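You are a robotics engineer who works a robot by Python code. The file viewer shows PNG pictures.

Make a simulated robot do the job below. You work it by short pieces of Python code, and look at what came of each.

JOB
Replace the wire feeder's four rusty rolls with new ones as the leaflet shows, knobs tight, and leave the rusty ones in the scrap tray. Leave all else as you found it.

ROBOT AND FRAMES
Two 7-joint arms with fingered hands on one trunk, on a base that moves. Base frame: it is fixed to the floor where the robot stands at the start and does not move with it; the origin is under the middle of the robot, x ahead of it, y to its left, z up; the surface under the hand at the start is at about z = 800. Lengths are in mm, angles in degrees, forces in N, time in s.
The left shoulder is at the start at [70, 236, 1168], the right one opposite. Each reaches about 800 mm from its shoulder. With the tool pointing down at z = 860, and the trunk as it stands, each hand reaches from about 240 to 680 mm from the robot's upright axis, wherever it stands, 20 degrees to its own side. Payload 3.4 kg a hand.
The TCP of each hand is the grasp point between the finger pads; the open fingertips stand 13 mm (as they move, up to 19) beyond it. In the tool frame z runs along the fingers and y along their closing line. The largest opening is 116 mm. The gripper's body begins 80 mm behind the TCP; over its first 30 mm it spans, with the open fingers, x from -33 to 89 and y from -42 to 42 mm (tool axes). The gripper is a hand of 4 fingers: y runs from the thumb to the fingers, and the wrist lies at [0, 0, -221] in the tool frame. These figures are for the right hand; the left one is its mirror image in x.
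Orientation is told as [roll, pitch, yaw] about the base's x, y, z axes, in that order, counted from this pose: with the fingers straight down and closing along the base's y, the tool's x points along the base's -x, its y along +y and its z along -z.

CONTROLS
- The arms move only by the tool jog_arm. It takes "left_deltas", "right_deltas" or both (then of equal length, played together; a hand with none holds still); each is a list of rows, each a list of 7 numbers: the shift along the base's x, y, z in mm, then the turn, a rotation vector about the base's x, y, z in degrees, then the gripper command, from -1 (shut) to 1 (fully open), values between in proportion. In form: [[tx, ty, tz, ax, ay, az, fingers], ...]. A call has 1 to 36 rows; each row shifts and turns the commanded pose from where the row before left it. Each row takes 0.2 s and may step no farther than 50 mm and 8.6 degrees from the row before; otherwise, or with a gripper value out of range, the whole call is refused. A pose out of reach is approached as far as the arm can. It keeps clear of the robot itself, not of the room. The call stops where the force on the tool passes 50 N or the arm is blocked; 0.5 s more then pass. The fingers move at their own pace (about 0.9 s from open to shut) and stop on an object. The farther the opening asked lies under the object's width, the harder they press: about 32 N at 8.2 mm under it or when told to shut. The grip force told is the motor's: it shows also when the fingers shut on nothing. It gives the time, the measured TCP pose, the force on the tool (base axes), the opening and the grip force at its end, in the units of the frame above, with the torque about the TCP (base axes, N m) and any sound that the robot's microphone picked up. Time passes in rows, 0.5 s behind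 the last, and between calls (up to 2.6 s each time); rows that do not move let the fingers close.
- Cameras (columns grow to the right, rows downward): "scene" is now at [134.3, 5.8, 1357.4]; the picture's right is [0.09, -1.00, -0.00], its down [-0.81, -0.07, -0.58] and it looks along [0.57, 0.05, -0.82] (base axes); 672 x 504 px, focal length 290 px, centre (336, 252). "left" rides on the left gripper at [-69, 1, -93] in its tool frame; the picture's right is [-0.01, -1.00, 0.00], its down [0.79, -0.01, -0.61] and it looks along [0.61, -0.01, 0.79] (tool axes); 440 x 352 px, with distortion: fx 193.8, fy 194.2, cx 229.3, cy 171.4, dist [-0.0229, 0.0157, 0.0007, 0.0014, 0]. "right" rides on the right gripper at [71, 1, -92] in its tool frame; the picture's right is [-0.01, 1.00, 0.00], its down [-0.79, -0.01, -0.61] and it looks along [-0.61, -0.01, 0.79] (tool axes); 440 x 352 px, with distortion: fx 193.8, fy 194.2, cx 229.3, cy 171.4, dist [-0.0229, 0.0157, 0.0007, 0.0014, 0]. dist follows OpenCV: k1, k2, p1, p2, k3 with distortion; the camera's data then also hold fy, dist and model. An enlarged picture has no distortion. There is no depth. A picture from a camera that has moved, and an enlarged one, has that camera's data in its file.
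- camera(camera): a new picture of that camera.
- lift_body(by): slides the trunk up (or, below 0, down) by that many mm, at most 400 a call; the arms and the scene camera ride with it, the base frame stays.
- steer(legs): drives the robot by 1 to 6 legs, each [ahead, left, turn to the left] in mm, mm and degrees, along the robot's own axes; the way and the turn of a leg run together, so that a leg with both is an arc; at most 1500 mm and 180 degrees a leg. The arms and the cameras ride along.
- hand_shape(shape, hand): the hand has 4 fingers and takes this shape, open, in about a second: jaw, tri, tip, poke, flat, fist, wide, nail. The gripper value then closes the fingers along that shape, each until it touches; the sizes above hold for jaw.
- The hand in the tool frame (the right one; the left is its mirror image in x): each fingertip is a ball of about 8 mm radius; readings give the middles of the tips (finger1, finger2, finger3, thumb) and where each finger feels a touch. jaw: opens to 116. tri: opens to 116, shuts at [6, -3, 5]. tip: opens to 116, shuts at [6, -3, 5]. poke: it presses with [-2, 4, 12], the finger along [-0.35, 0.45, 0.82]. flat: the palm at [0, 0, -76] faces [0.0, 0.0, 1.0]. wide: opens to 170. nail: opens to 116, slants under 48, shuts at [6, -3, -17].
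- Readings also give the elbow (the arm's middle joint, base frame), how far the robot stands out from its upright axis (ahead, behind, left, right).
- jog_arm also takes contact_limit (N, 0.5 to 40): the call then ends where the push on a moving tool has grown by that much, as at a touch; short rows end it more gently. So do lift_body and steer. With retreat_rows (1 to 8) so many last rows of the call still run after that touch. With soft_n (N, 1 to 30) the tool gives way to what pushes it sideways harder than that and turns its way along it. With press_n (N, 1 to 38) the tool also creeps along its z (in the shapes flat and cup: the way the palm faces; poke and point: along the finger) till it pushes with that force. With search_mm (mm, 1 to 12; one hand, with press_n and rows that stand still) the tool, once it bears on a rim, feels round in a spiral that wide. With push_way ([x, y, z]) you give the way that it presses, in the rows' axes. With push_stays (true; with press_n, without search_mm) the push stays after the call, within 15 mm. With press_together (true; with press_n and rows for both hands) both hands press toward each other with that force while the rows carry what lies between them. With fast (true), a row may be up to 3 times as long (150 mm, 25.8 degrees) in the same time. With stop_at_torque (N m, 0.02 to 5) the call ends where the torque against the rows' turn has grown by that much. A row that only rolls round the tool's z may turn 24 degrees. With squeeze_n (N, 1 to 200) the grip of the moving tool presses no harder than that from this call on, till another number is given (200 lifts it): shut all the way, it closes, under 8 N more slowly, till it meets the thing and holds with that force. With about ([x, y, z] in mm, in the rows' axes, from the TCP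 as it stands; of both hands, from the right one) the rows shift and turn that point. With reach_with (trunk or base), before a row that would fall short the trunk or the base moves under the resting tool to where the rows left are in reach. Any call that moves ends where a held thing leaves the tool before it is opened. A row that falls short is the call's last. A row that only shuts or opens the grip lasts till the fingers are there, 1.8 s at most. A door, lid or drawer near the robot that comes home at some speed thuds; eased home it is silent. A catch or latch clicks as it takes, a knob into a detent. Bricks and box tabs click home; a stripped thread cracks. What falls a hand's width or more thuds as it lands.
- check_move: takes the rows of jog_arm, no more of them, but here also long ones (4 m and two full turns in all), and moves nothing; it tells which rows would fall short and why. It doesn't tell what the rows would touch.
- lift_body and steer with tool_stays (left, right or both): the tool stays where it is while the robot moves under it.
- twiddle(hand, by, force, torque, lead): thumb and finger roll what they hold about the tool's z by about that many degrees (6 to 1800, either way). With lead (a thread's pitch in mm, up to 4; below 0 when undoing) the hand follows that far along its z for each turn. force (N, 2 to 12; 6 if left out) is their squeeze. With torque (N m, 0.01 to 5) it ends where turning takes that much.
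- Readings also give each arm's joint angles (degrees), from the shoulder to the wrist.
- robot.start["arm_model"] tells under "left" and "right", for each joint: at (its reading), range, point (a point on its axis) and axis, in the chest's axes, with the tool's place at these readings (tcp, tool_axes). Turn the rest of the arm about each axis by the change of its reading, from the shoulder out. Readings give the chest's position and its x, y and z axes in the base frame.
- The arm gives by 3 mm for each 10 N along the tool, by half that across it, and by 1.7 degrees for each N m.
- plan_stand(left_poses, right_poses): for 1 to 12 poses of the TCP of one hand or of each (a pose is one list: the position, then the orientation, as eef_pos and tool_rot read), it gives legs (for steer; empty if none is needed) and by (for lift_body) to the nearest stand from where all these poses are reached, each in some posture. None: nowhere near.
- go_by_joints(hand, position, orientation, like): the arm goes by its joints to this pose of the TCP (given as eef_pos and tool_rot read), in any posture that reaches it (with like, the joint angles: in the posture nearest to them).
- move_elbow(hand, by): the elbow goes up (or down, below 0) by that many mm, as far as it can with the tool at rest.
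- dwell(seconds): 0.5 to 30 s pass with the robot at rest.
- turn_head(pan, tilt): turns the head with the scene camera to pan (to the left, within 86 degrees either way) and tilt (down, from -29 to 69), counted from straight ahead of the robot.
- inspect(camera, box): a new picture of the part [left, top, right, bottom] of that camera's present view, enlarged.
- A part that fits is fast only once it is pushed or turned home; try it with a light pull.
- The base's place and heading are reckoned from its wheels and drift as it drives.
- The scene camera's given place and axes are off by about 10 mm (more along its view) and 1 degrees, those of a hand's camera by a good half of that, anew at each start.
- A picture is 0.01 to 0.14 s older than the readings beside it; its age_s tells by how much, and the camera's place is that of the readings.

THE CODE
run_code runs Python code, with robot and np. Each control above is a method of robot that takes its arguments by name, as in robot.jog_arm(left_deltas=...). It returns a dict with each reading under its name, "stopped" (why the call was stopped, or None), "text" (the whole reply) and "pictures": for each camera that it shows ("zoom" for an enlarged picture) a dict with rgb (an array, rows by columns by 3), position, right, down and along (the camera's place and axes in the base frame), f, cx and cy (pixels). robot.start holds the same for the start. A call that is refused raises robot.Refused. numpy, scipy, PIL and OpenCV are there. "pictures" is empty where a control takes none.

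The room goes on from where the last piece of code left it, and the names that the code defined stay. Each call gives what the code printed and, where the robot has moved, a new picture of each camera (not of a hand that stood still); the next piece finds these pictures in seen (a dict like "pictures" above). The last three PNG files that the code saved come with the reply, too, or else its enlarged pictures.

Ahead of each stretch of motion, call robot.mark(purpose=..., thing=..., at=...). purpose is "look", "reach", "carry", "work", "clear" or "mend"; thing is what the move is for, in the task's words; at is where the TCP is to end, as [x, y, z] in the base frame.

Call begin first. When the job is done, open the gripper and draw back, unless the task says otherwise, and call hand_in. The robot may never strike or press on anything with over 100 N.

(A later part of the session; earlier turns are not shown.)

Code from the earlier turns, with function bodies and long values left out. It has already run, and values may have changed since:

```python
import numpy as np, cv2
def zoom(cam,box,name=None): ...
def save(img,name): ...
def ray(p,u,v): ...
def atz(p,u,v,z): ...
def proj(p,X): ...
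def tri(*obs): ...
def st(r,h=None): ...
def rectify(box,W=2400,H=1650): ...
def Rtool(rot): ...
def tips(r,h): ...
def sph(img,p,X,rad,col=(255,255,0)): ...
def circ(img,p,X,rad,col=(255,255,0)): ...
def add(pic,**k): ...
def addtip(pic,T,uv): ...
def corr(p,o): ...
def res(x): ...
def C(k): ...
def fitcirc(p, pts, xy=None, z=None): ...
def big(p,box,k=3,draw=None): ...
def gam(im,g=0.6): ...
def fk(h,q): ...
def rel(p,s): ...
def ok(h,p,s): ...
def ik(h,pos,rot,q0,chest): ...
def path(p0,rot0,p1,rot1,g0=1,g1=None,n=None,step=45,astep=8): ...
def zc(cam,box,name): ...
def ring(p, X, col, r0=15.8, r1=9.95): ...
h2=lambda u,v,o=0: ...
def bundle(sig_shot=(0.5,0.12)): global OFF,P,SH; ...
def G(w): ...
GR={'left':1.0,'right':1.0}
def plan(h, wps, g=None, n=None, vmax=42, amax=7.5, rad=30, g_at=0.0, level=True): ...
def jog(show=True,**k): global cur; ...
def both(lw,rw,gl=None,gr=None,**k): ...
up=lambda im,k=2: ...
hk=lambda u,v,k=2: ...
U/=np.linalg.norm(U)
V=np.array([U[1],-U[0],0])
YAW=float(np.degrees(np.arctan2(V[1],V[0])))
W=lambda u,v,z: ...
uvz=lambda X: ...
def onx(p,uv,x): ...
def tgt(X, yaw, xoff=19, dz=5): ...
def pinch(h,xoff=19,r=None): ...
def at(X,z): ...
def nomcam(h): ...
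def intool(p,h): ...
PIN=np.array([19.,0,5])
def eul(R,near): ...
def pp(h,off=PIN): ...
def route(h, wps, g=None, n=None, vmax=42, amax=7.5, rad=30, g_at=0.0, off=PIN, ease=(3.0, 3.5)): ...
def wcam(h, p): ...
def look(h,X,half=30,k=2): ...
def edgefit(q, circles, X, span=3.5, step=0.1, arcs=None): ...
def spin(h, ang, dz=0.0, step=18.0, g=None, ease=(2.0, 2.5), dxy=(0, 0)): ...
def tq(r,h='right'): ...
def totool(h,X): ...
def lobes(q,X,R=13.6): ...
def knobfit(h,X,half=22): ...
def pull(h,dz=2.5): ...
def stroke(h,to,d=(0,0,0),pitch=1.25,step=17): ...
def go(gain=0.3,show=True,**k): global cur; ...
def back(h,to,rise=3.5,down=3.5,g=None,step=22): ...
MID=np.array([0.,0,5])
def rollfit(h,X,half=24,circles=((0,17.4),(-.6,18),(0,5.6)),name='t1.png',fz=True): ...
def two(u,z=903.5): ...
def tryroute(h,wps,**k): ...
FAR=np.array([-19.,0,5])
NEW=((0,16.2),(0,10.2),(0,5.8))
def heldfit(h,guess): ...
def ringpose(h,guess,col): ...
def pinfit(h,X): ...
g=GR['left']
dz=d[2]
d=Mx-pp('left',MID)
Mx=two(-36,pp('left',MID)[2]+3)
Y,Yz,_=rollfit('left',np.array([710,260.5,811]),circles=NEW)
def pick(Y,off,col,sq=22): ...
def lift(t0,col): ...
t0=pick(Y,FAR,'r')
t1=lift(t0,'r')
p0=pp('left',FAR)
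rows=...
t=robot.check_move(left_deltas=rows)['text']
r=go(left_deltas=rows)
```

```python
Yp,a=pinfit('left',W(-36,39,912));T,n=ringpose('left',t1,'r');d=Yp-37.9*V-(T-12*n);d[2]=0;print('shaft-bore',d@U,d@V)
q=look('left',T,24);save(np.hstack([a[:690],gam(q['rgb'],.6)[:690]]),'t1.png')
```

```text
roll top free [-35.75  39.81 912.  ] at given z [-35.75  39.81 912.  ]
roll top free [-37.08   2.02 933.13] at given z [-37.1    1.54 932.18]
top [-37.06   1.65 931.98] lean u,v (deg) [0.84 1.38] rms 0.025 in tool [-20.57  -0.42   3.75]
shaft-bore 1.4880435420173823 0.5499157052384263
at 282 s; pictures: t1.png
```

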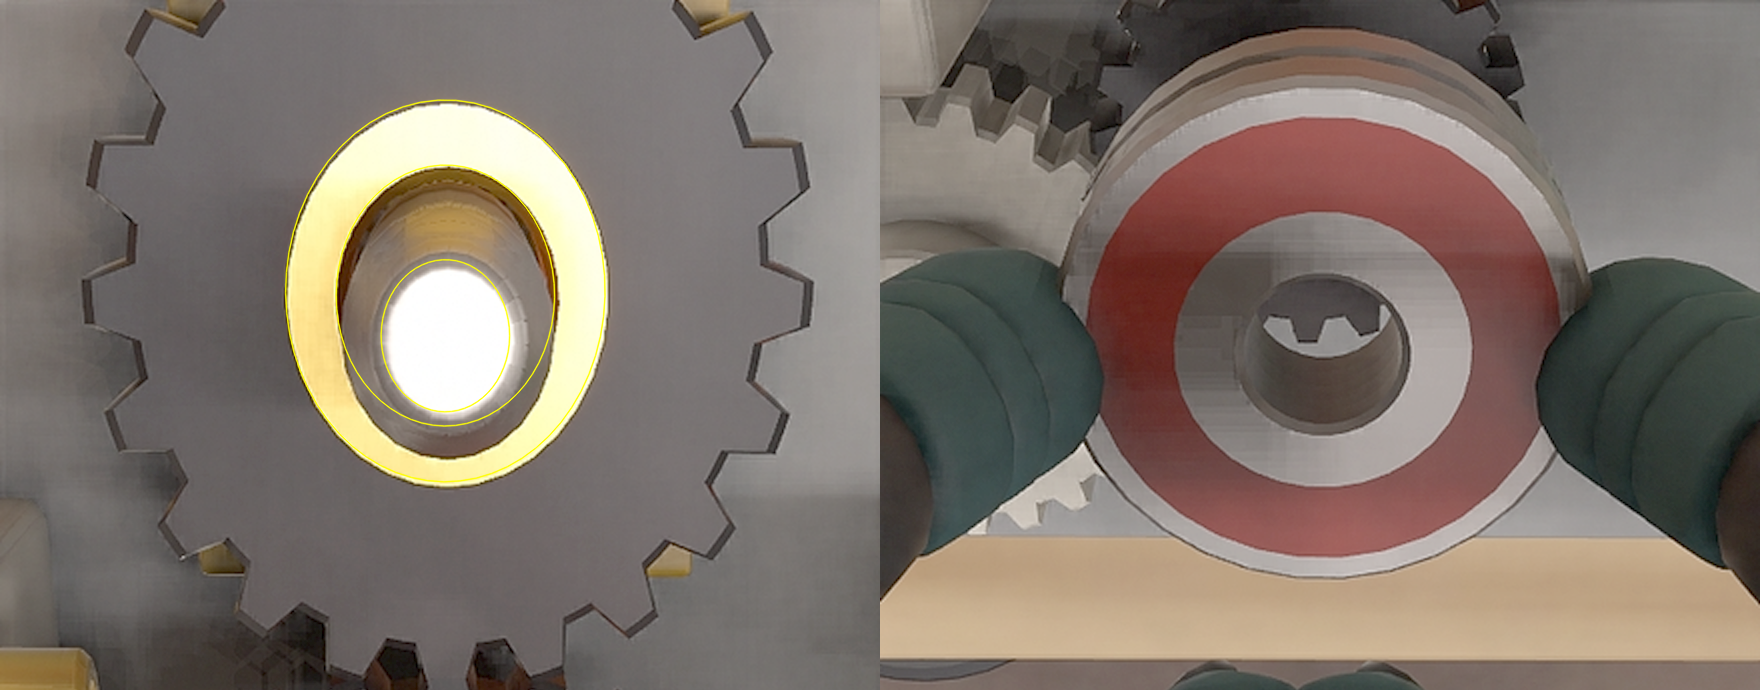

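```python
r=go(left_deltas=[[*(d*.7*w+[0,0,-z]),0,0,0,-1] for w,z in ((.5,2),(.5,3),(0,4),(0,3.5),(0,2.5))],contact_limit=3)
Yp,a=pinfit('left',W(-36,39,912));T,n=ringpose('left',t1,'r');d=Yp-37.9*V-(T-9*n);d[2]=0;print('shaft-bore',d@U,d@V)
if np.linalg.norm(d)<2.2 and not r['stopped']:
    robot.mark(purpose='work',thing='new red roll',at=list(W(-36,-19,906)))
    r=go(left_deltas=[[*(d*w+[0,0,-z]),0,0,0,-1] for w,z in ((.7,.5),(0,1.5),(0,1.5),(0,1.5),(0,2),(0,2),(0,2),(0,1.5),(0,1),(0,1),(0,.7))],contact_limit=3.5)
    T,n=ringpose('left',t1,'r')
q=look('left',T,24);save(np.hstack([a[:690],gam(q['rgb'],.6)[:690]]),'t1.png')
```

```text
left pinch uvz [-35.72 -37.21 916.21] e [ 0.05  0.03 -9.14] err [ 0.96 -0.86  1.57] F [0.0, 0.0, -1.7] T [0.0, -0.02, -0.01] open 20.4 grip 22.0 touch [[-18.4, 17.3, 4.0], None, None, [-19.5, -18.3, 3.4]]
roll top free [-35.91  38.88 912.  ] at given z [-35.91  38.88 912.  ]
roll top free [-36.18   2.48 917.97] at given z [-36.19   2.32 917.64]
top [-36.25   2.35 917.43] lean u,v (deg) [0.85 1.43] rms 0.024 in tool [-20.56  -0.42   3.76]
shaft-bore 0.47689734731273586 -1.1471481236942704
left pinch uvz [-35.12 -37.92 900.81] e [ 0.07  0.05 -9.22] err [ 0.43  0.74 -0.68] F [-2.1, -2.0, 0.6] T [0.0, -0.01, 0.0] open 20.6 grip 21.8 touch [[-16.9, 17.5, 4.4], None, None, [-19.0, -17.9, 3.0]]
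roll top free [-35.81   1.31 902.23] at given z [-35.81   1.3  902.23]
top [-35.87   1.46 902.25] lean u,v (deg) [0.5  0.03] rms 0.023 in tool [-20.39  -0.59   3.53]
at 286 s; pictures: scene, left, t1.png
```

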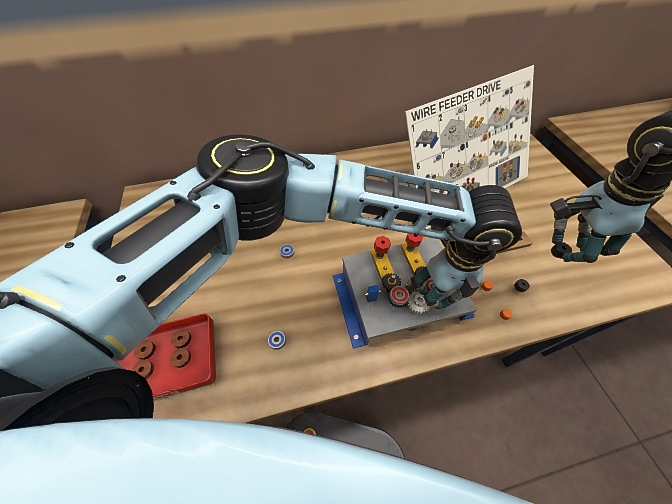

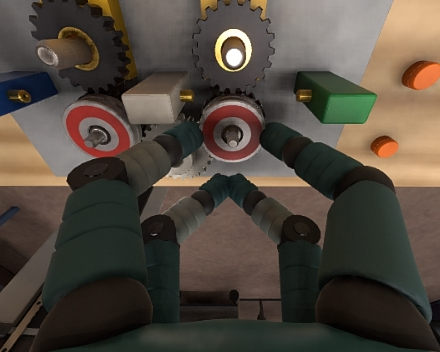

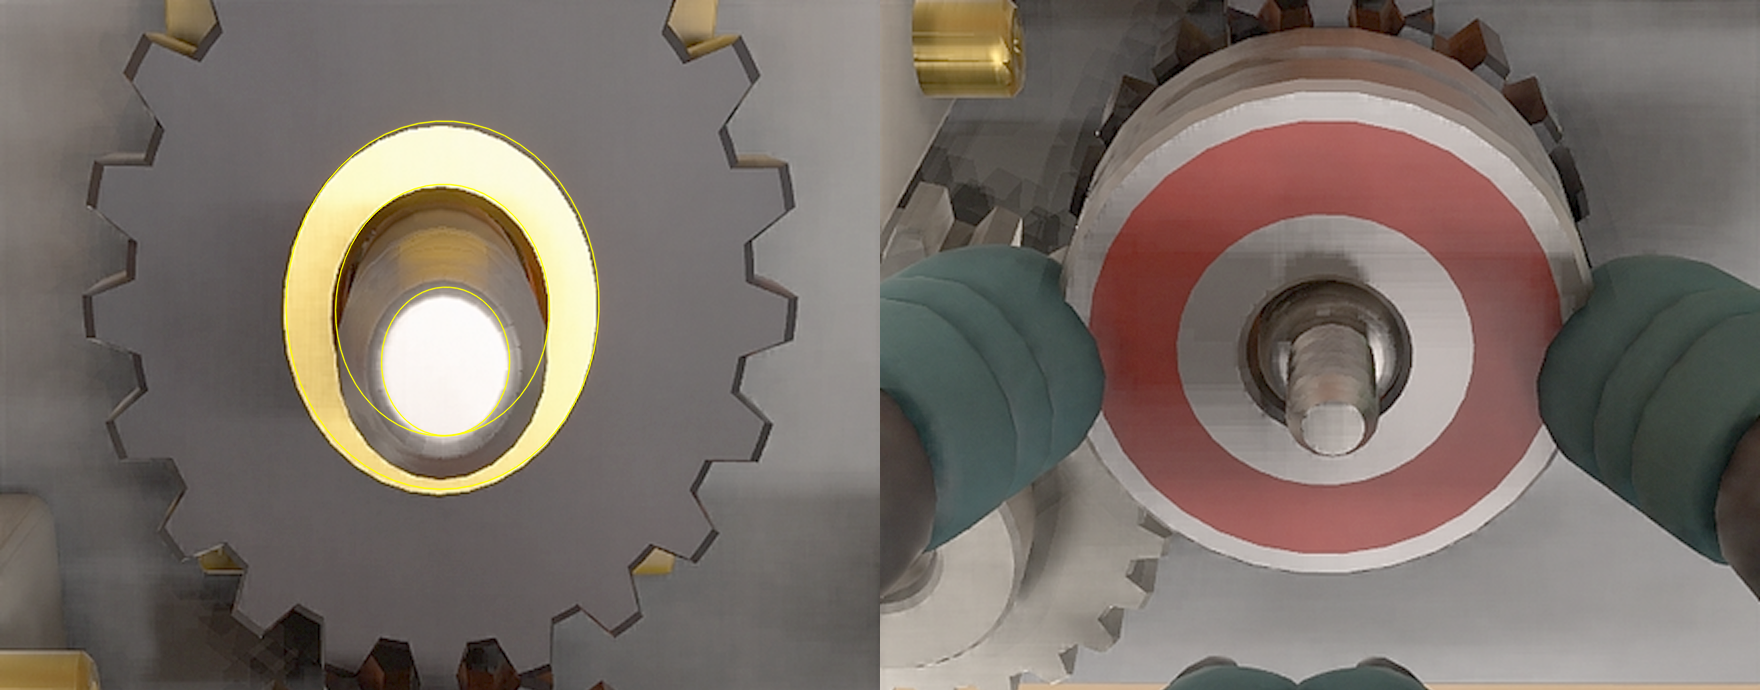

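```python
robot.mark(purpose='clear',thing='new red roll',at=list(W(-36,-19,940)))
go(left_deltas=[[-.3,-.3,0.7,0,0,0,G(43)],[0,0,1.3,0,0,0,G(43)]],show=False)
robot.mark(purpose='reach',thing='new blue roll',at=[639,13,815])
p0=pp('left');B1=np.array([620,16,811.])
rows=route('left',[([p0[0],p0[1],962],0,YAW),(W(130,110,960),0,YAW),(B1+[0,0,55],0,YAW),(B1+[0,0,21],0,YAW)],rad=25,vmax=40,g=G(47),g_at=.5,ease=(4,3.5))
t=robot.check_move(left_deltas=rows)['text'];print(len(rows),t[:60]);assert t.startswith('every')
r=go(left_deltas=rows)
Y,Yz,_=rollfit('left',B1,circles=NEW);print(Y,Yz,pp('left'))
p=zc('scene',[360,222,472,316],'s8');save(p['rgb'],'t2.png')
```

```text
15 every row is in reach
left fingertips at the last pose, as n
left pinch uvz [235.52 223.75 832.16] e [ 0.03  0.03 -8.93] err [-1.07 -0.93  0.5 ] F [-0.1, -0.6, -0.4] T [0.04, -0.02, 0.03] open 47.4 grip 0.0 touch None
roll top free [236.51 225.99 811.33] at given z [236.51 225.74 811.  ]
[622.03  16.33 811.33] [621.79  16.37 811.  ] [619.67  15.71 832.16]
at 293 s; pictures: scene, left, t1.png, t2.png
```

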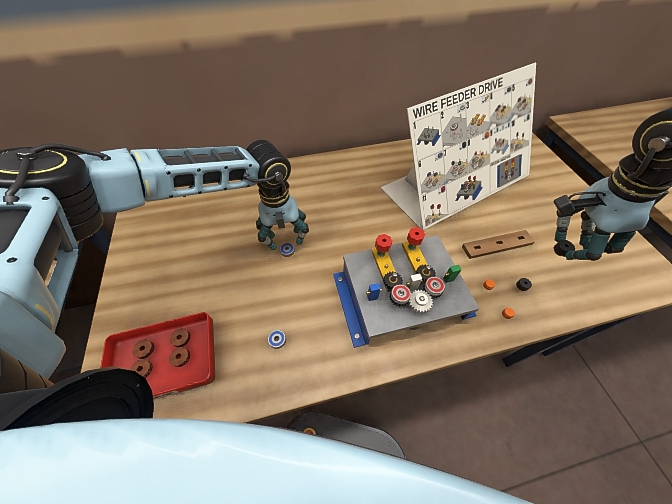

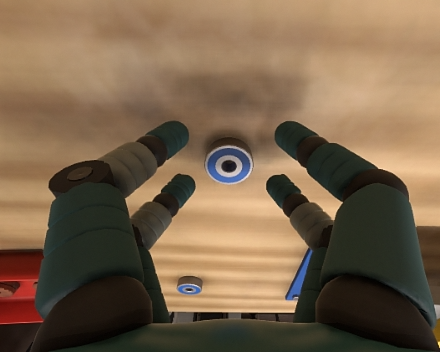

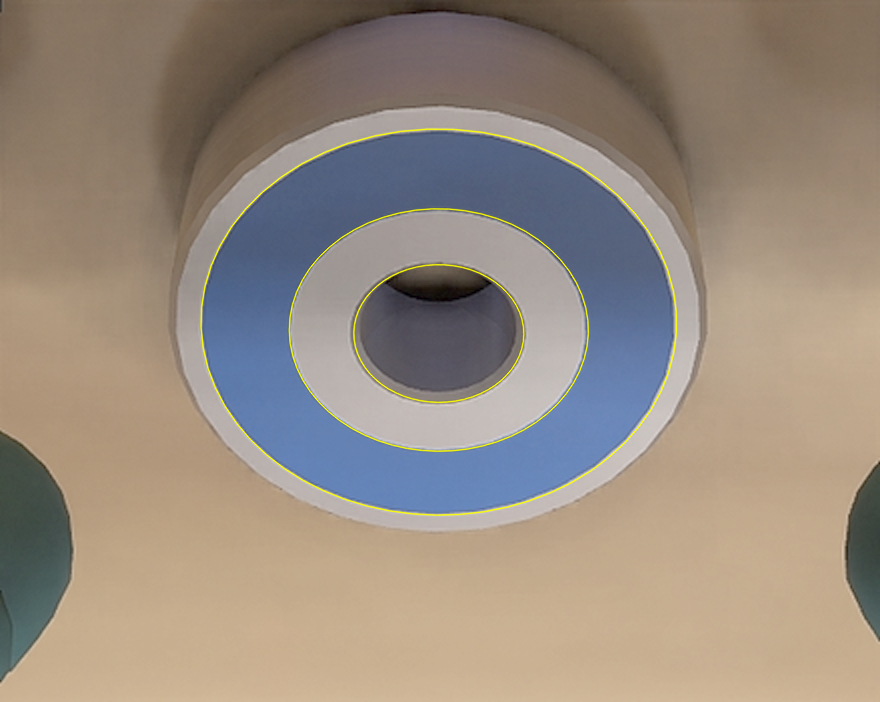

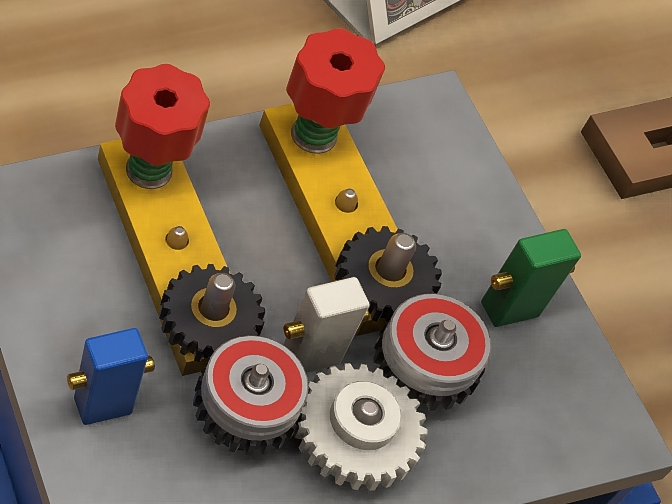

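```python
t0=pick(Y,PIN,'b')
robot.mark(purpose='carry',thing='new blue roll',at=list(W(-36,57,906)))
r=go(left_deltas=[[0,0,z,0,0,0,-1] for z in (1.5,3,6,10)])
T,n=ringpose('left',t0,'b');t1=totool('left',T)
q=look('left',T,30);save(gam(q['rgb'],.6),'t2.png')
assert np.linalg.norm(t1-t0)<2.5 and r['left_gripper_force']>12
p0=pp('left')
rows=route('left',[([p0[0]-10,p0[1]-10,890],0,YAW),(W(150,120,962),0,YAW),(W(40,45,962),0,YAW),(W(-34,39,960),0,YAW),(W(-36,39,931),0,YAW)],rad=28,vmax=40)
t=robot.check_move(left_deltas=rows)['text'];print(len(rows),t[:100]);assert t.startswith('every')
r=go(left_deltas=rows)
```

```text
left pinch uvz [236.57 225.85 809.11] e [ 0.02  0.05 -8.89] err [-0.41  0.32  0.02] F [-0.3, -0.1, -0.1] T [0.02, -0.01, -0.01] open 47.4 grip 0.1 touch None
  | stopped in row 11 (left hand): the force on the tool changed by as much as was asked; the commanded pose now lies on the row's line, as far along as the tool got
roll top free [236.16 225.03 811.33] at given z [236.16 225.03 811.33]
offset [-0.87 -0.28  2.23]
left pinch uvz [236.03 225.07 808.78] e [ 0.04  0.07 -8.86] err [-0.52 -0.6  -1.64] F [0.08, 0.95, 2.43] T [0.02, -0.02, -0.02] open 8.3 grip 22.3 touch [None, [18.8, 17.4, 4.2], [17.7, -17.9, 4.6], None]
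roll top free [235.89 224.87 810.43] at given z [235.9  225.71 811.33]
top [235.86 224.81 810.37] lean u,v (deg) [-0.   -0.06] rms 0.021 in tool [19.26 -0.17  3.41]
left pinch uvz [236.23 225.51 829.02] e [ 0.06  0.05 -8.84] err [ 1.57  0.43 -0.86] F [0.1, 0.5, -1.8] T [0.03, 0.0, 0.02] open 8.3 grip 22.0 touch [None, [18.7, 17.7, 4.2], [17.6, -17.7, 3.8], None]
roll top free [236.07 225.58 830.84] at given z [236.06 225.36 830.61]
top [236.06 225.23 830.48] lean u,v (deg) [ 0.08 -0.06] rms 0.021 in tool [19.28 -0.16  3.53]
14 every row is in reach
left fingertips at the last pose, as now bent (base frame): [[433.0, -222.0, 9
left pinch uvz [-36.41  38.8  930.43] e [ 0.03  0.   -8.93] err [-0.86 -1.19 -1.9 ] F [-1.0, 0.1, -1.1] T [-0.02, 0.0, 0.01] open 8.2 grip 22.4 touch [None, [19.3, 17.9, 3.2], [18.2, -17.9, 4.1], None]
at 307 s; pictures: scene, left, t1.png, t2.png
```

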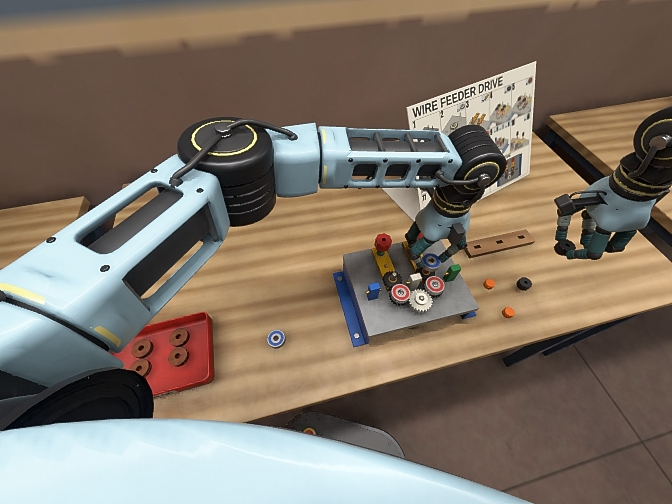

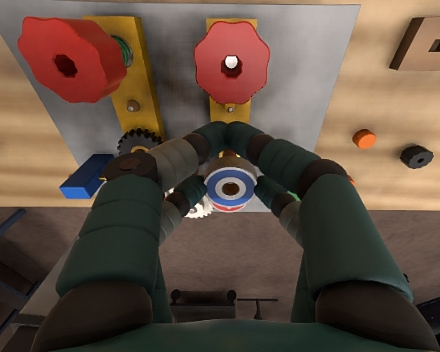

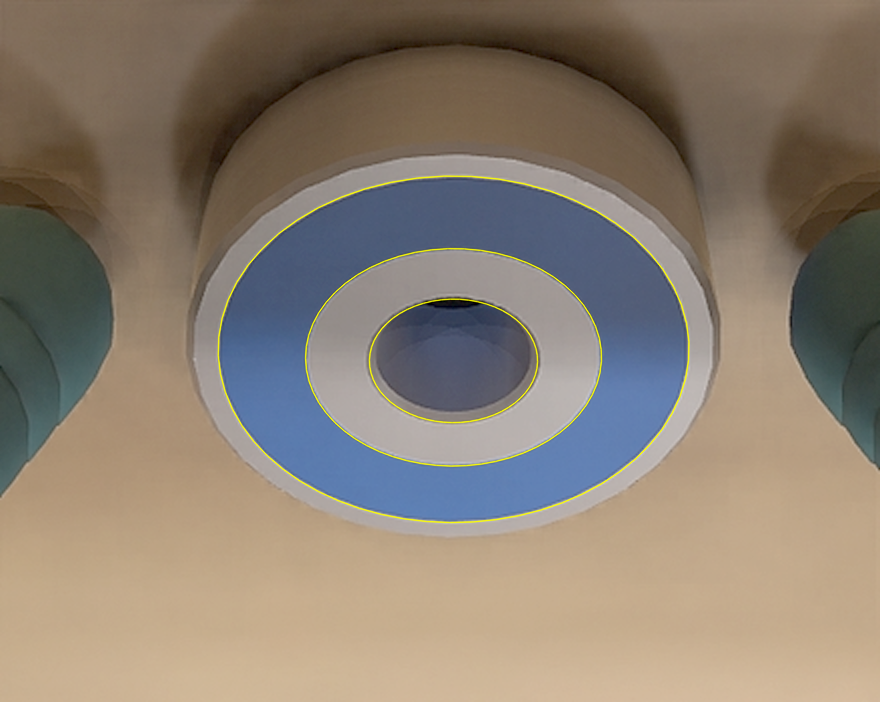

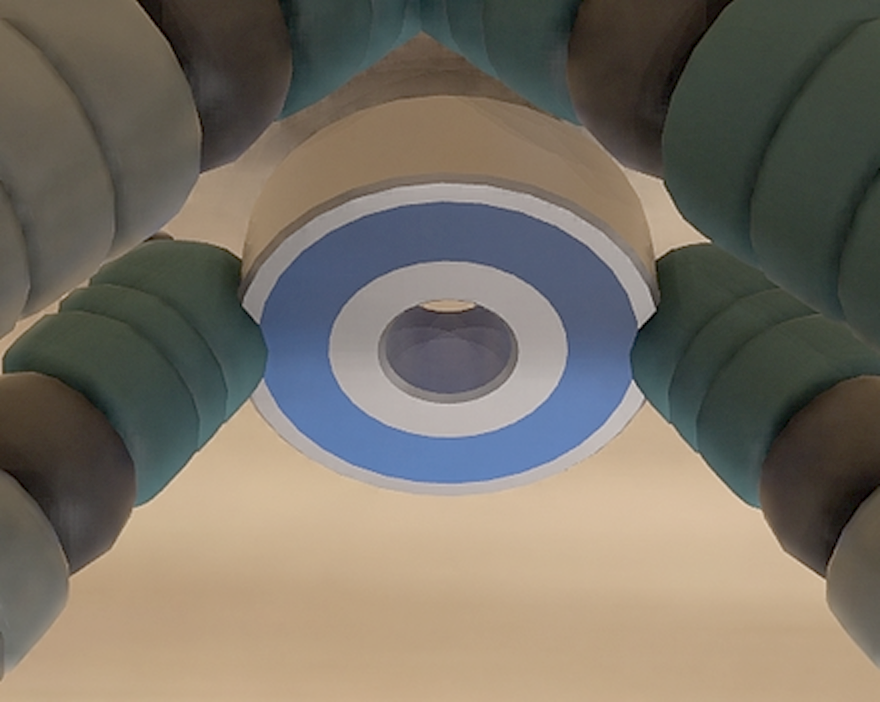

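```python
def redfit(h,u):
    from scipy.ndimage import map_coordinates
    X=W(u,110,931.5);q=look(h,X,21);im=q['rgb'].astype(float)
    m=((im[...,0]-im[...,1]*1.6)>8).astype(np.uint8);m=cv2.morphologyEx(m,cv2.MORPH_OPEN,np.ones((5,5)))
    Y,_,im=rollfit(h,X,half=21,circles=((0,3.9),(0,4.4)),name=None,fz=False);return Y,im
Yr,a=redfit('left',-36)
Yv,_,b=rollfit('left',W(-36,76,887.7),half=10,circles=((0,1.6),),name=None,fz=False)
T,n=ringpose('left',t1,'b')
for nm,X in (('red',Yr-71.2*V),('pivot',Yv-37*V)): d=X-(T-12*n);print(nm,d@U,d@V)
H=min(a.shape[0],b.shape[0]);save(np.hstack([a[:H],b[:H]]),'t1.png')
p=zc('scene',[400,235,465,300],'t');save(up(gam(p['rgb'],.7)),'t2.png')
```

```text
roll top free [-36.78 111.11 931.5 ] at given z [-36.78 111.11 931.5 ]
roll top free [-31.42  79.4  887.7 ] at given z [-31.42  79.4  887.7 ]
roll top free [-36.56  38.46 931.6 ] at given z [-36.55  38.73 931.9 ]
top [-36.57  38.69 931.85] lean u,v (deg) [ 0.05 -0.04] rms 0.02 in tool [19.11 -0.16  3.58]
red -0.19465334677849416 1.2113196451290524
pivot 5.158681895252655 3.6983847562655527
at 314 s; pictures: t1.png, t2.png
```

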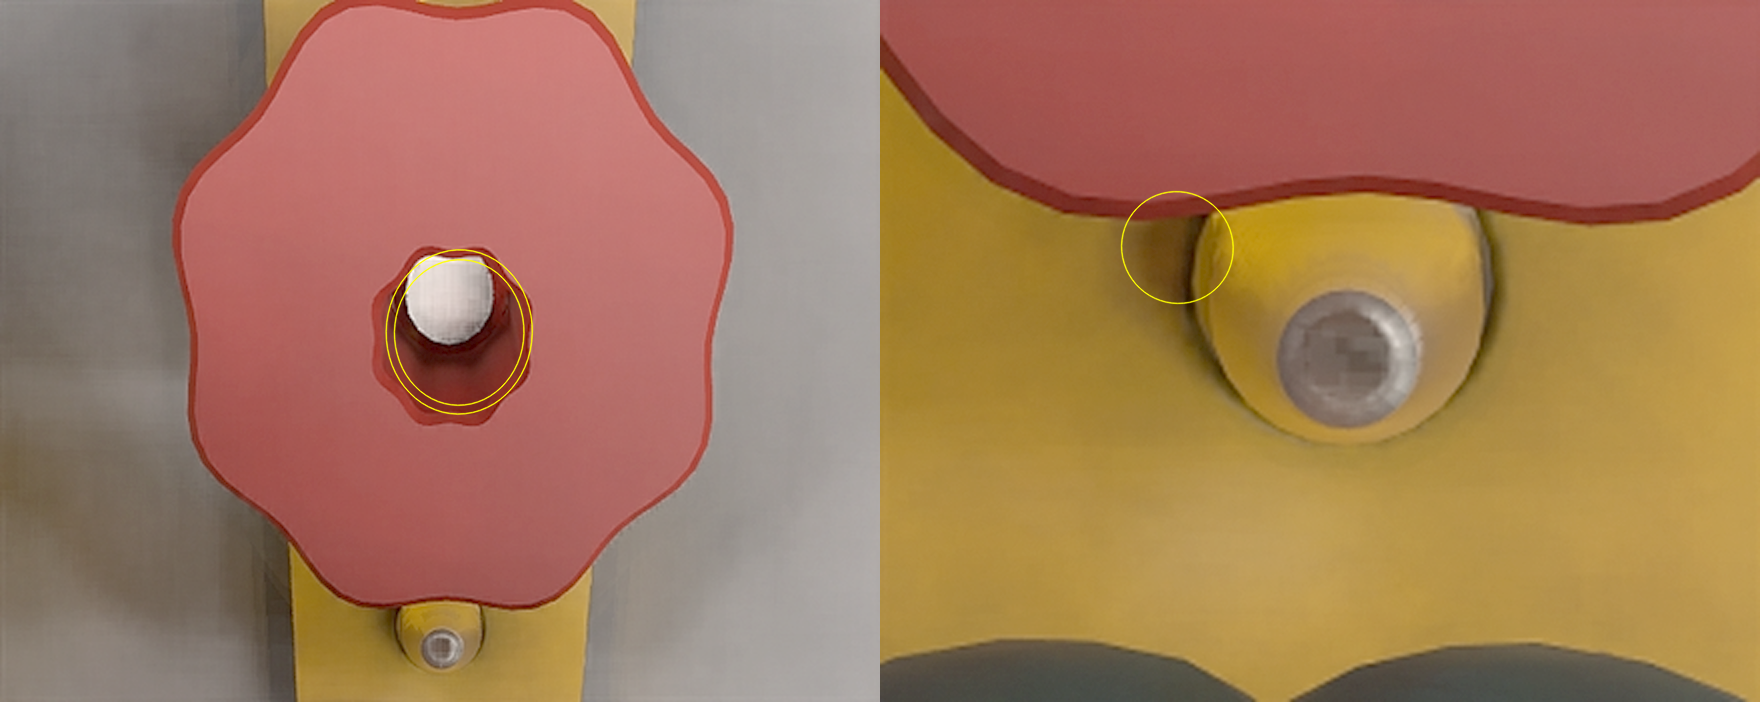

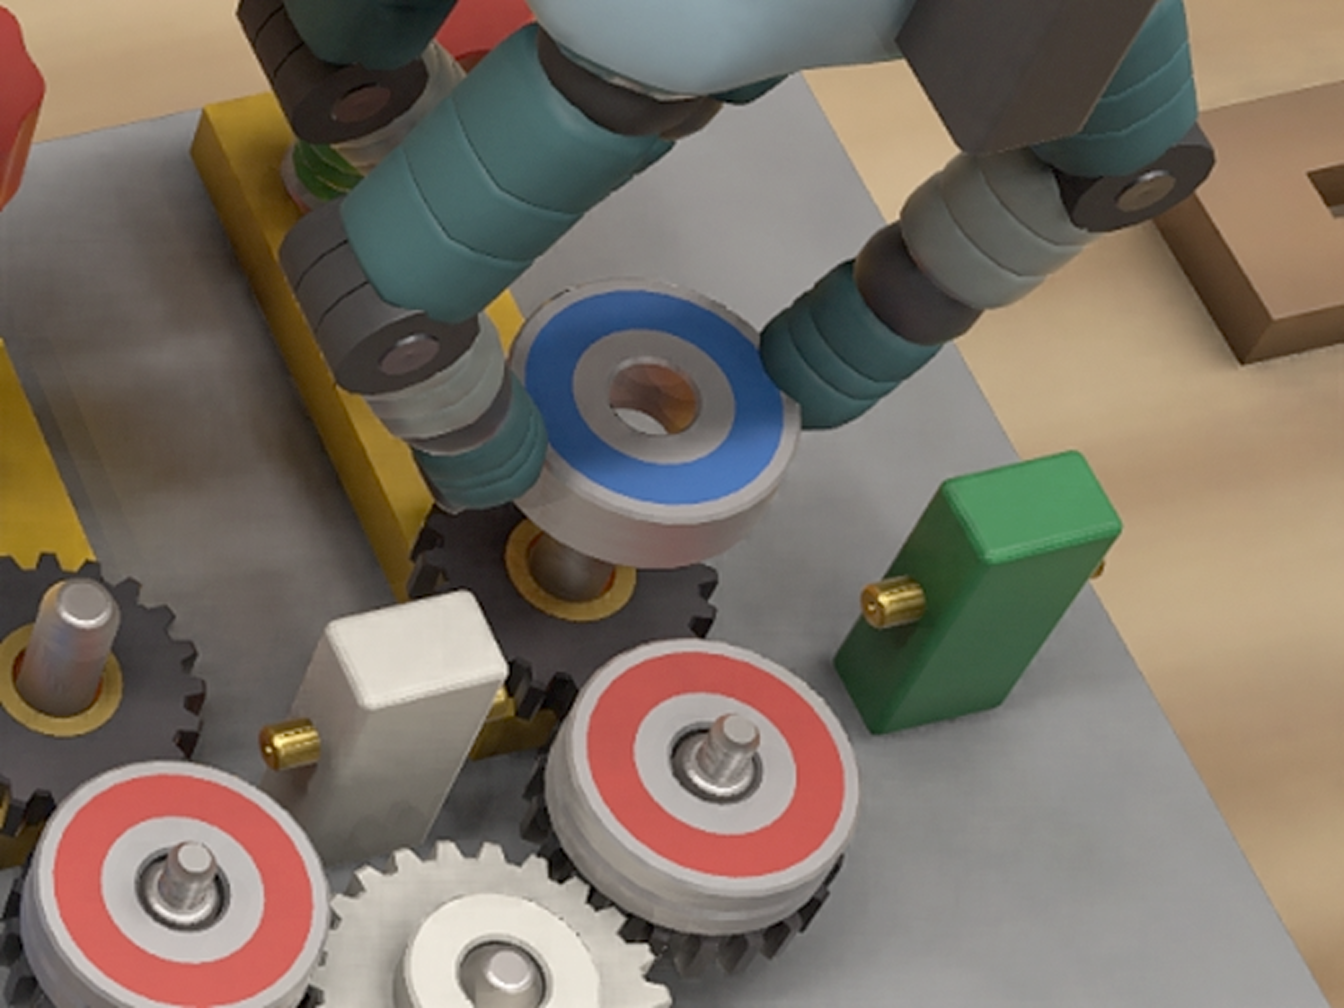

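```python
d=0.2*U+0.6*V
robot.mark(purpose='work',thing='new blue roll',at=list(W(-36,57,906)))
r=go(left_deltas=[[*(d*w+[0,0,-z]),0,0,0,-1] for w,z in ((.6,2),(.4,2.5),(0,2),(0,2),(0,2),(0,2),(0,2),(0,2),(0,2),(0,2),(0,2),(0,2),(0,2),(0,1.5),(0,1),(0,1))],contact_limit=3.5)
T,n=ringpose('left',t1,'b')
p=zc('scene',[400,235,465,300],'t');save(up(gam(p['rgb'],.7)),'t2.png')
```

```text
left pinch uvz [-35.81  39.43 910.12] e [ 0.08  0.   -8.89] err [ 0.31  1.32 -0.02] F [-3.6, 0.3, -1.7] T [0.01, -0.05, 0.02] open 8.2 grip 22.0 touch [None, [19.4, 18.6, 4.1], [17.6, -18.4, 3.4], None]
  | stopped in row 13 (left hand): the force on the tool changed by as much as was asked; the commanded pose now lies on the row's line, as far along as the tool got
roll top free [-36.03  38.87 911.39] at given z [-36.02  39.06 911.59]
top [-36.01  38.96 911.36] lean u,v (deg) [-0.    0.15] rms 0.019 in tool [19.47 -0.2   3.76]
at 319 s; pictures: scene, left, t2.png
```

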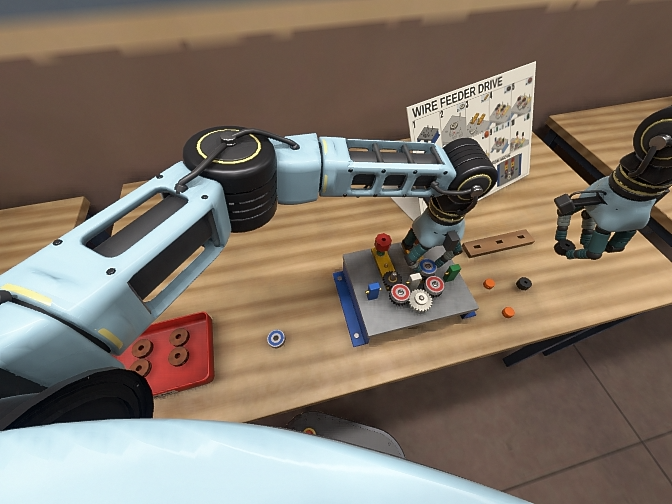

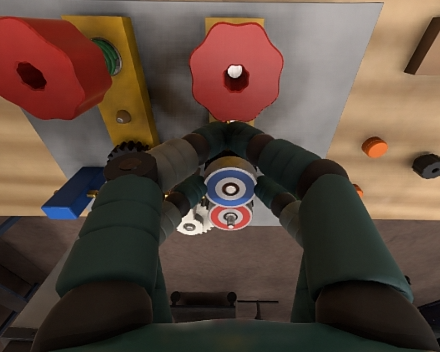

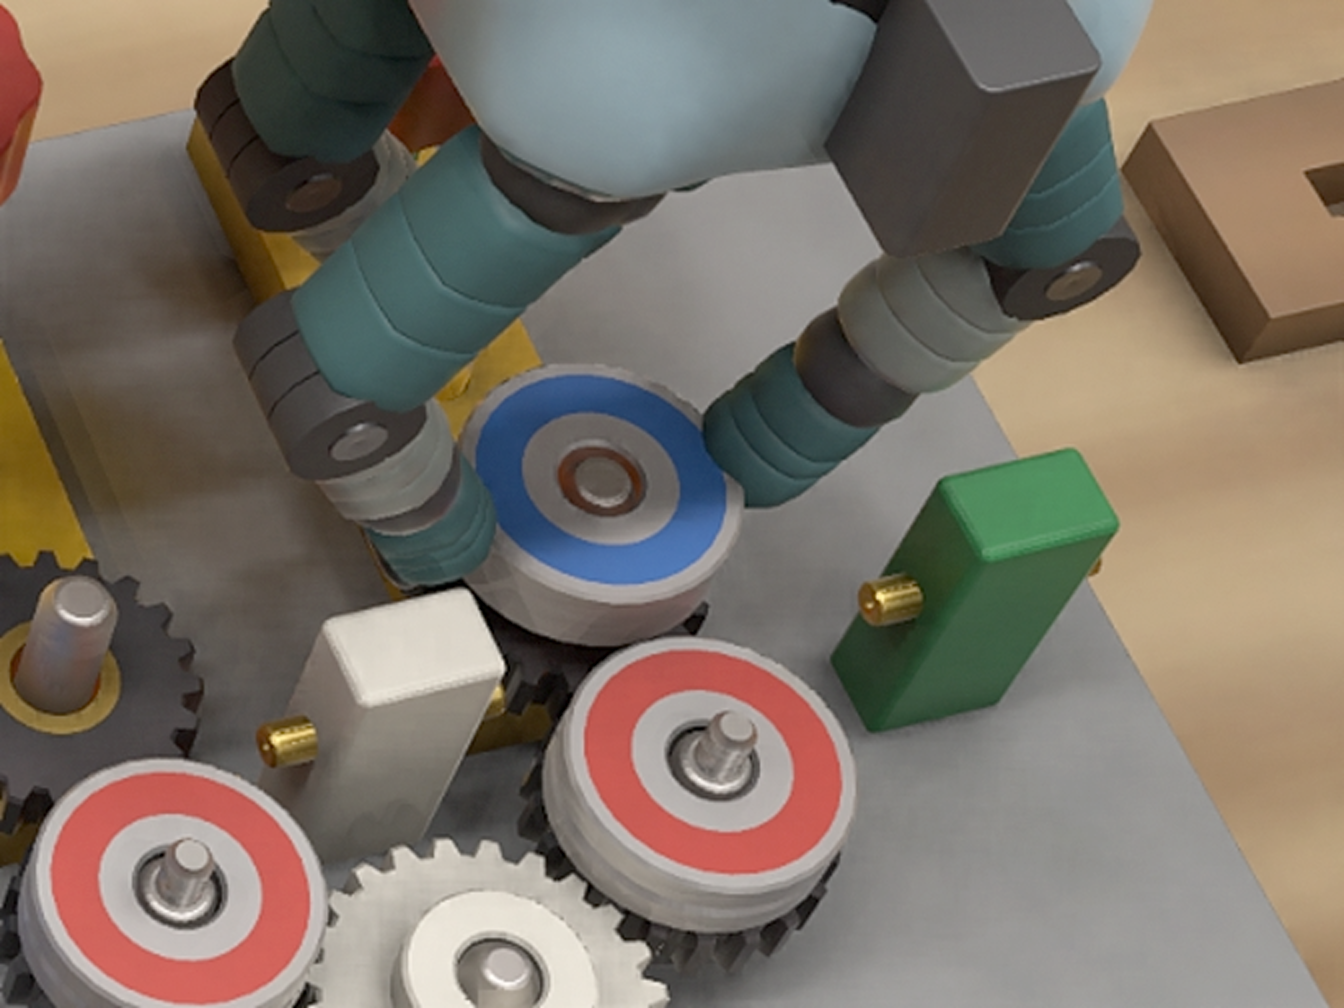

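```python
r=go(left_deltas=[[x,0,-z,0,0,0,-1] for x,z in ((-.6,1),(-.5,2),(0,2),(0,1.5),(0,1.2),(0,1),(0,1))],contact_limit=4.5)
T,n=ringpose('left',t1,'b')
p=zc('scene',[400,235,465,300],'t');save(up(gam(p['rgb'],.7)),'t2.png')
```

```text
left pinch uvz [-35.46  37.92 900.81] e [ 0.09  0.   -8.86] err [-1.12  1.97  1.28] F [0.1, 0.0, -1.5] T [-0.02, -0.06, -0.01] open 8.2 grip 21.4 touch [None, [18.8, 18.1, 3.7], [17.7, -18.2, 4.1], None]
roll top free [-35.66  38.5  902.77] at given z [-35.67  38.05 902.28]
top [-35.65  37.73 902.12] lean u,v (deg) [0.   0.24] rms 0.109 in tool [19.19 -0.19  3.69]
at 326 s; pictures: scene, left, t2.png
```

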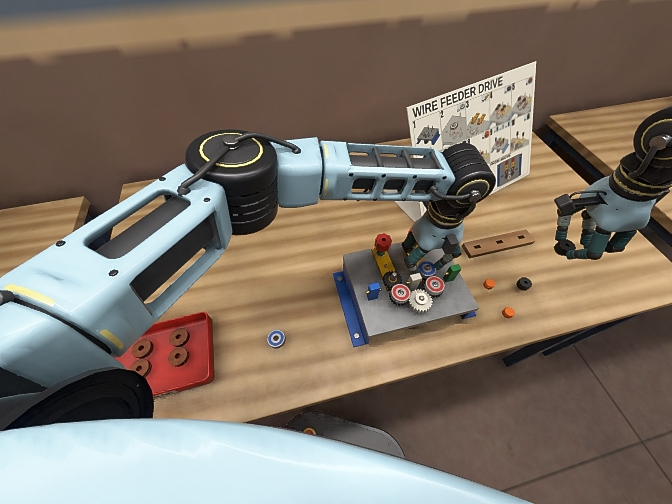

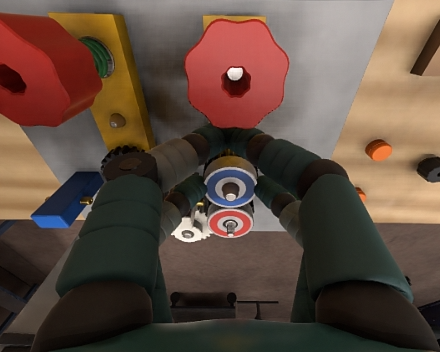

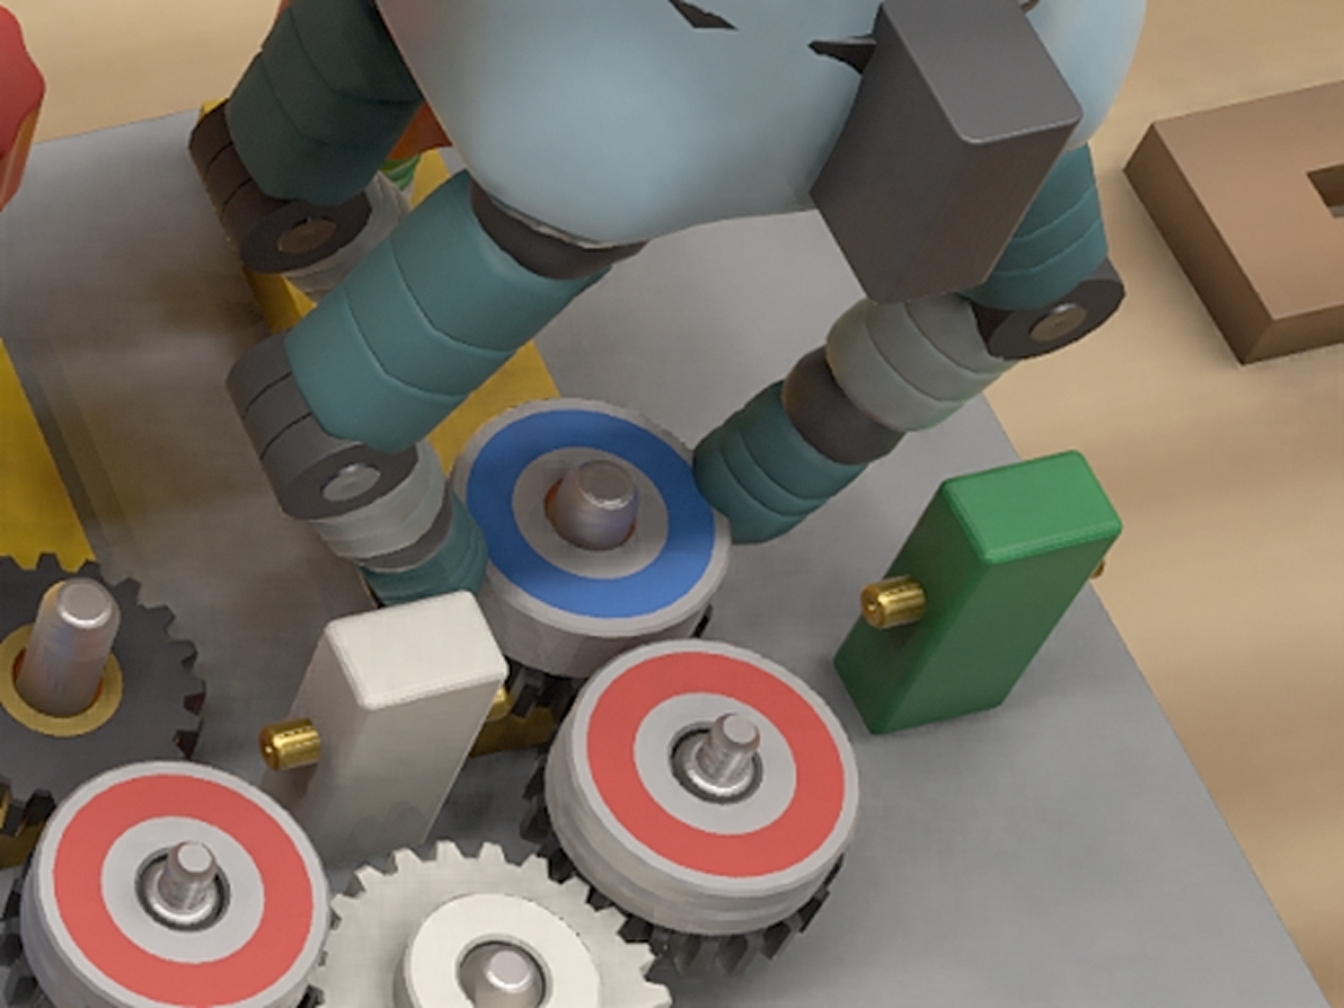

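```python
robot.mark(purpose='clear',thing='new blue roll',at=list(W(-36,57,945)))
go(left_deltas=[[0,0,0,0,0,0,G(43)]],show=False)
robot.mark(purpose='reach',thing='new blue roll',at=[430,102.5,815])
p0=pp('left');B2=np.array([411.5,105.5,811.])
rows=route('left',[([p0[0],p0[1],950],0,YAW),(W(130,25,945),0,YAW),(B2+[3,-8,60],0,YAW),(B2+[0,0,21],0,YAW)],rad=22,vmax=40,g=G(47),g_at=.5,ease=(4,3.5))
t=robot.check_move(left_deltas=rows)['text'];print(len(rows),t[:200]);assert t.startswith('every')
r=go(left_deltas=rows)
Y,Yz,_=rollfit('left',B2,circles=NEW);print(Y,Yz,pp('left'))
p=zc('scene',[360,222,472,316],'s9');save(p['rgb'],'t2.png')
```

```text
14 every row is in reach
left fingertips at the last pose, as now bent (base frame): [[454.0, 129.0, 832.0], [416.0, 135.0, 832.0], [407.0, 76.0, 832.0], [444.0, 70.0, 832.0]]
left pinch uvz [291.47   4.53 831.79] e [-0.    0.   -9.08] err [ 1.23 -1.13 -0.7 ] F [-0.9, -0.9, 0.3] T [0.01, -0.04, -0.02] open 46.4 grip 0.1 touch None
roll top free [291.34   2.92 811.33] at given z [291.34   2.67 811.  ]
[410.26 105.31 811.33] [410.01 105.35 811.  ] [411.87 105.19 831.79]
at 332 s; pictures: scene, left, t1.png, t2.png
```

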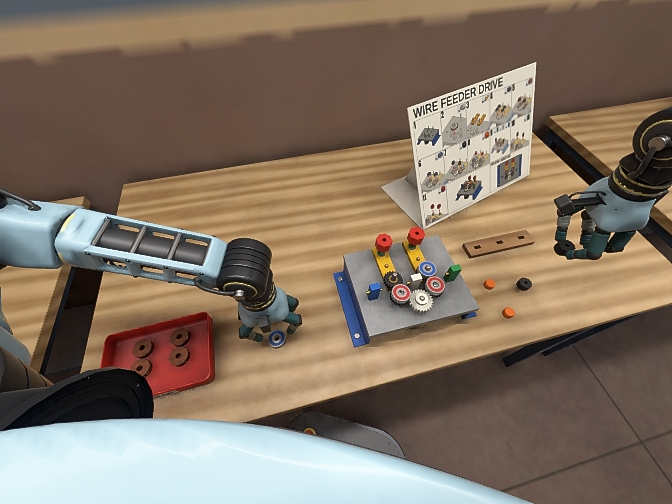

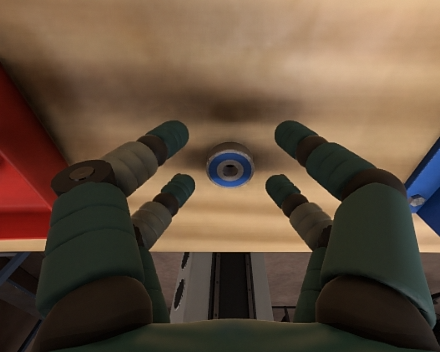

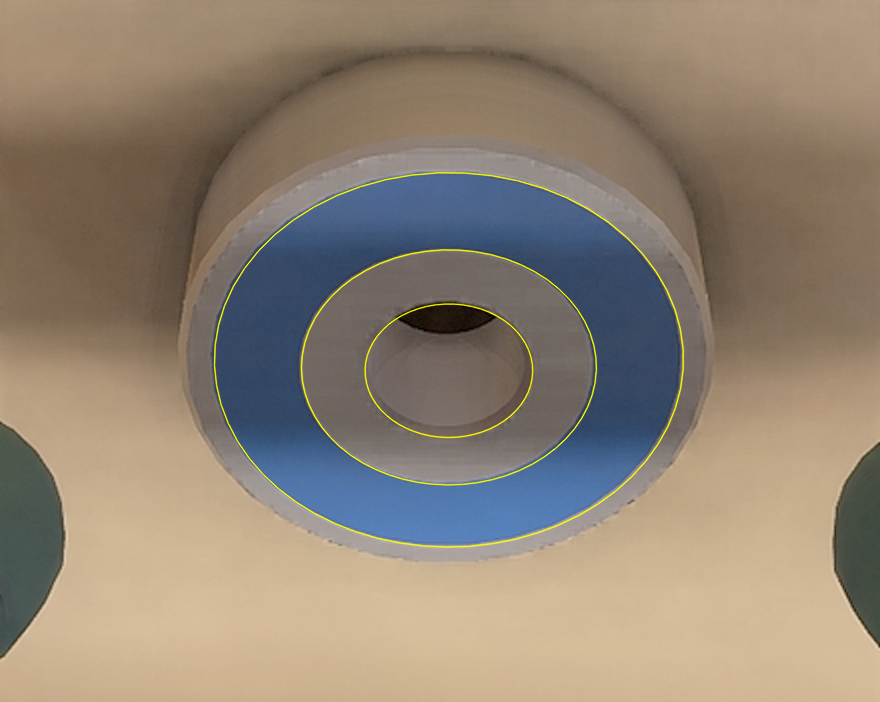

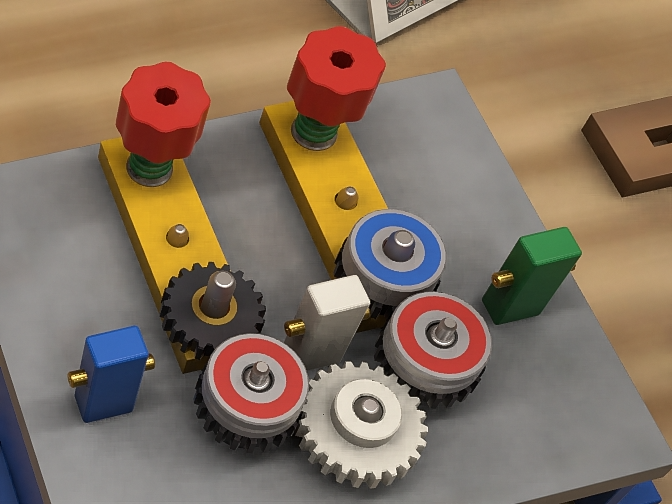

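```python
t0=pick(Y,PIN,'b')
robot.mark(purpose='carry',thing='new blue roll',at=list(W(36,57,906)))
t1=lift(t0,'b');p0=pp('left')
rows=route('left',[([p0[0]+4,p0[1]-20,872],0,YAW),(W(160,25,950),0,YAW),(W(42,38,952),0,YAW),(W(36,38.5,929),0,YAW)],rad=24,vmax=40)
t=robot.check_move(left_deltas=rows)['text'];print(len(rows),t[:200]);assert t.startswith('every')
r=go(left_deltas=rows)
```

```text
left pinch uvz [291.11   2.74 808.72] e [-0.03  0.   -9.14] err [-0.72 -0.72 -0.03] F [1.9, 0.3, 0.6] T [-0.01, -0.06, -0.02] open 46.4 grip 0.1 touch [None, None, None, [-14.9, -33.8, 14.2]]
  | stopped in row 11 (left hand): the force on the tool changed by as much as was asked; the commanded pose now lies on the row's line, as far along as the tool got
roll top free [291.62   5.72 811.55] at given z [291.62   5.52 811.33]
offset [3.02 0.04 2.83]
left pinch uvz [291.69   4.57 808.98] e [-0.02  0.   -9.19] err [-1.72  0.77  0.32] F [0.27, 0.49, 2.25] T [0.03, -0.01, 0.02] open 7.6 grip 22.1 touch [None, [18.4, 17.3, 4.1], [19.0, -18.3, 3.9], None]
roll top free [290.9    5.8  812.17] at given z [290.89   5.23 811.55]
top [290.94   4.41 810.61] lean u,v (deg) [ 0.02 -0.17] rms 0.021 in tool [19.17 -0.75  3.37]
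left pinch uvz [291.83   4.4  829.6 ] e [-0.01  0.   -9.22] err [-0.51  0.54  0.42] F [0.0, 0.2, -1.1] T [-0.01, -0.02, 0.01] open 7.5 grip 21.9 touch [None, [17.2, 18.1, 3.8], [19.2, -19.3, 4.1], None]
roll top free [291.04   4.59 831.71] at given z [291.04   4.15 831.24]
top [291.01   4.17 831.08] lean u,v (deg) [ 0.06 -0.17] rms 0.021 in tool [19.22 -0.83  3.53]
11 every row is in reach
left fingertips at the last pose, as now bent (base frame): [[445.0, -153.0, 930.0], [410.0, -131.0, 930.0], [402.0, -177.0, 930.0], [442.0, -162.0, 931.0]]
left pinch uvz [ 35.66  38.39 929.03] e [ 0.03  0.   -8.9 ] err [-0.51 -0.98  0.1 ] F [-0.4, -0.5, -1.3] T [-0.02, -0.02, 0.01] open 7.5 grip 22.4 touch [None, [17.9, 17.1, 3.9], [18.9, -19.3, 4.2], None]
at 345 s; pictures: scene, left, t1.png
```

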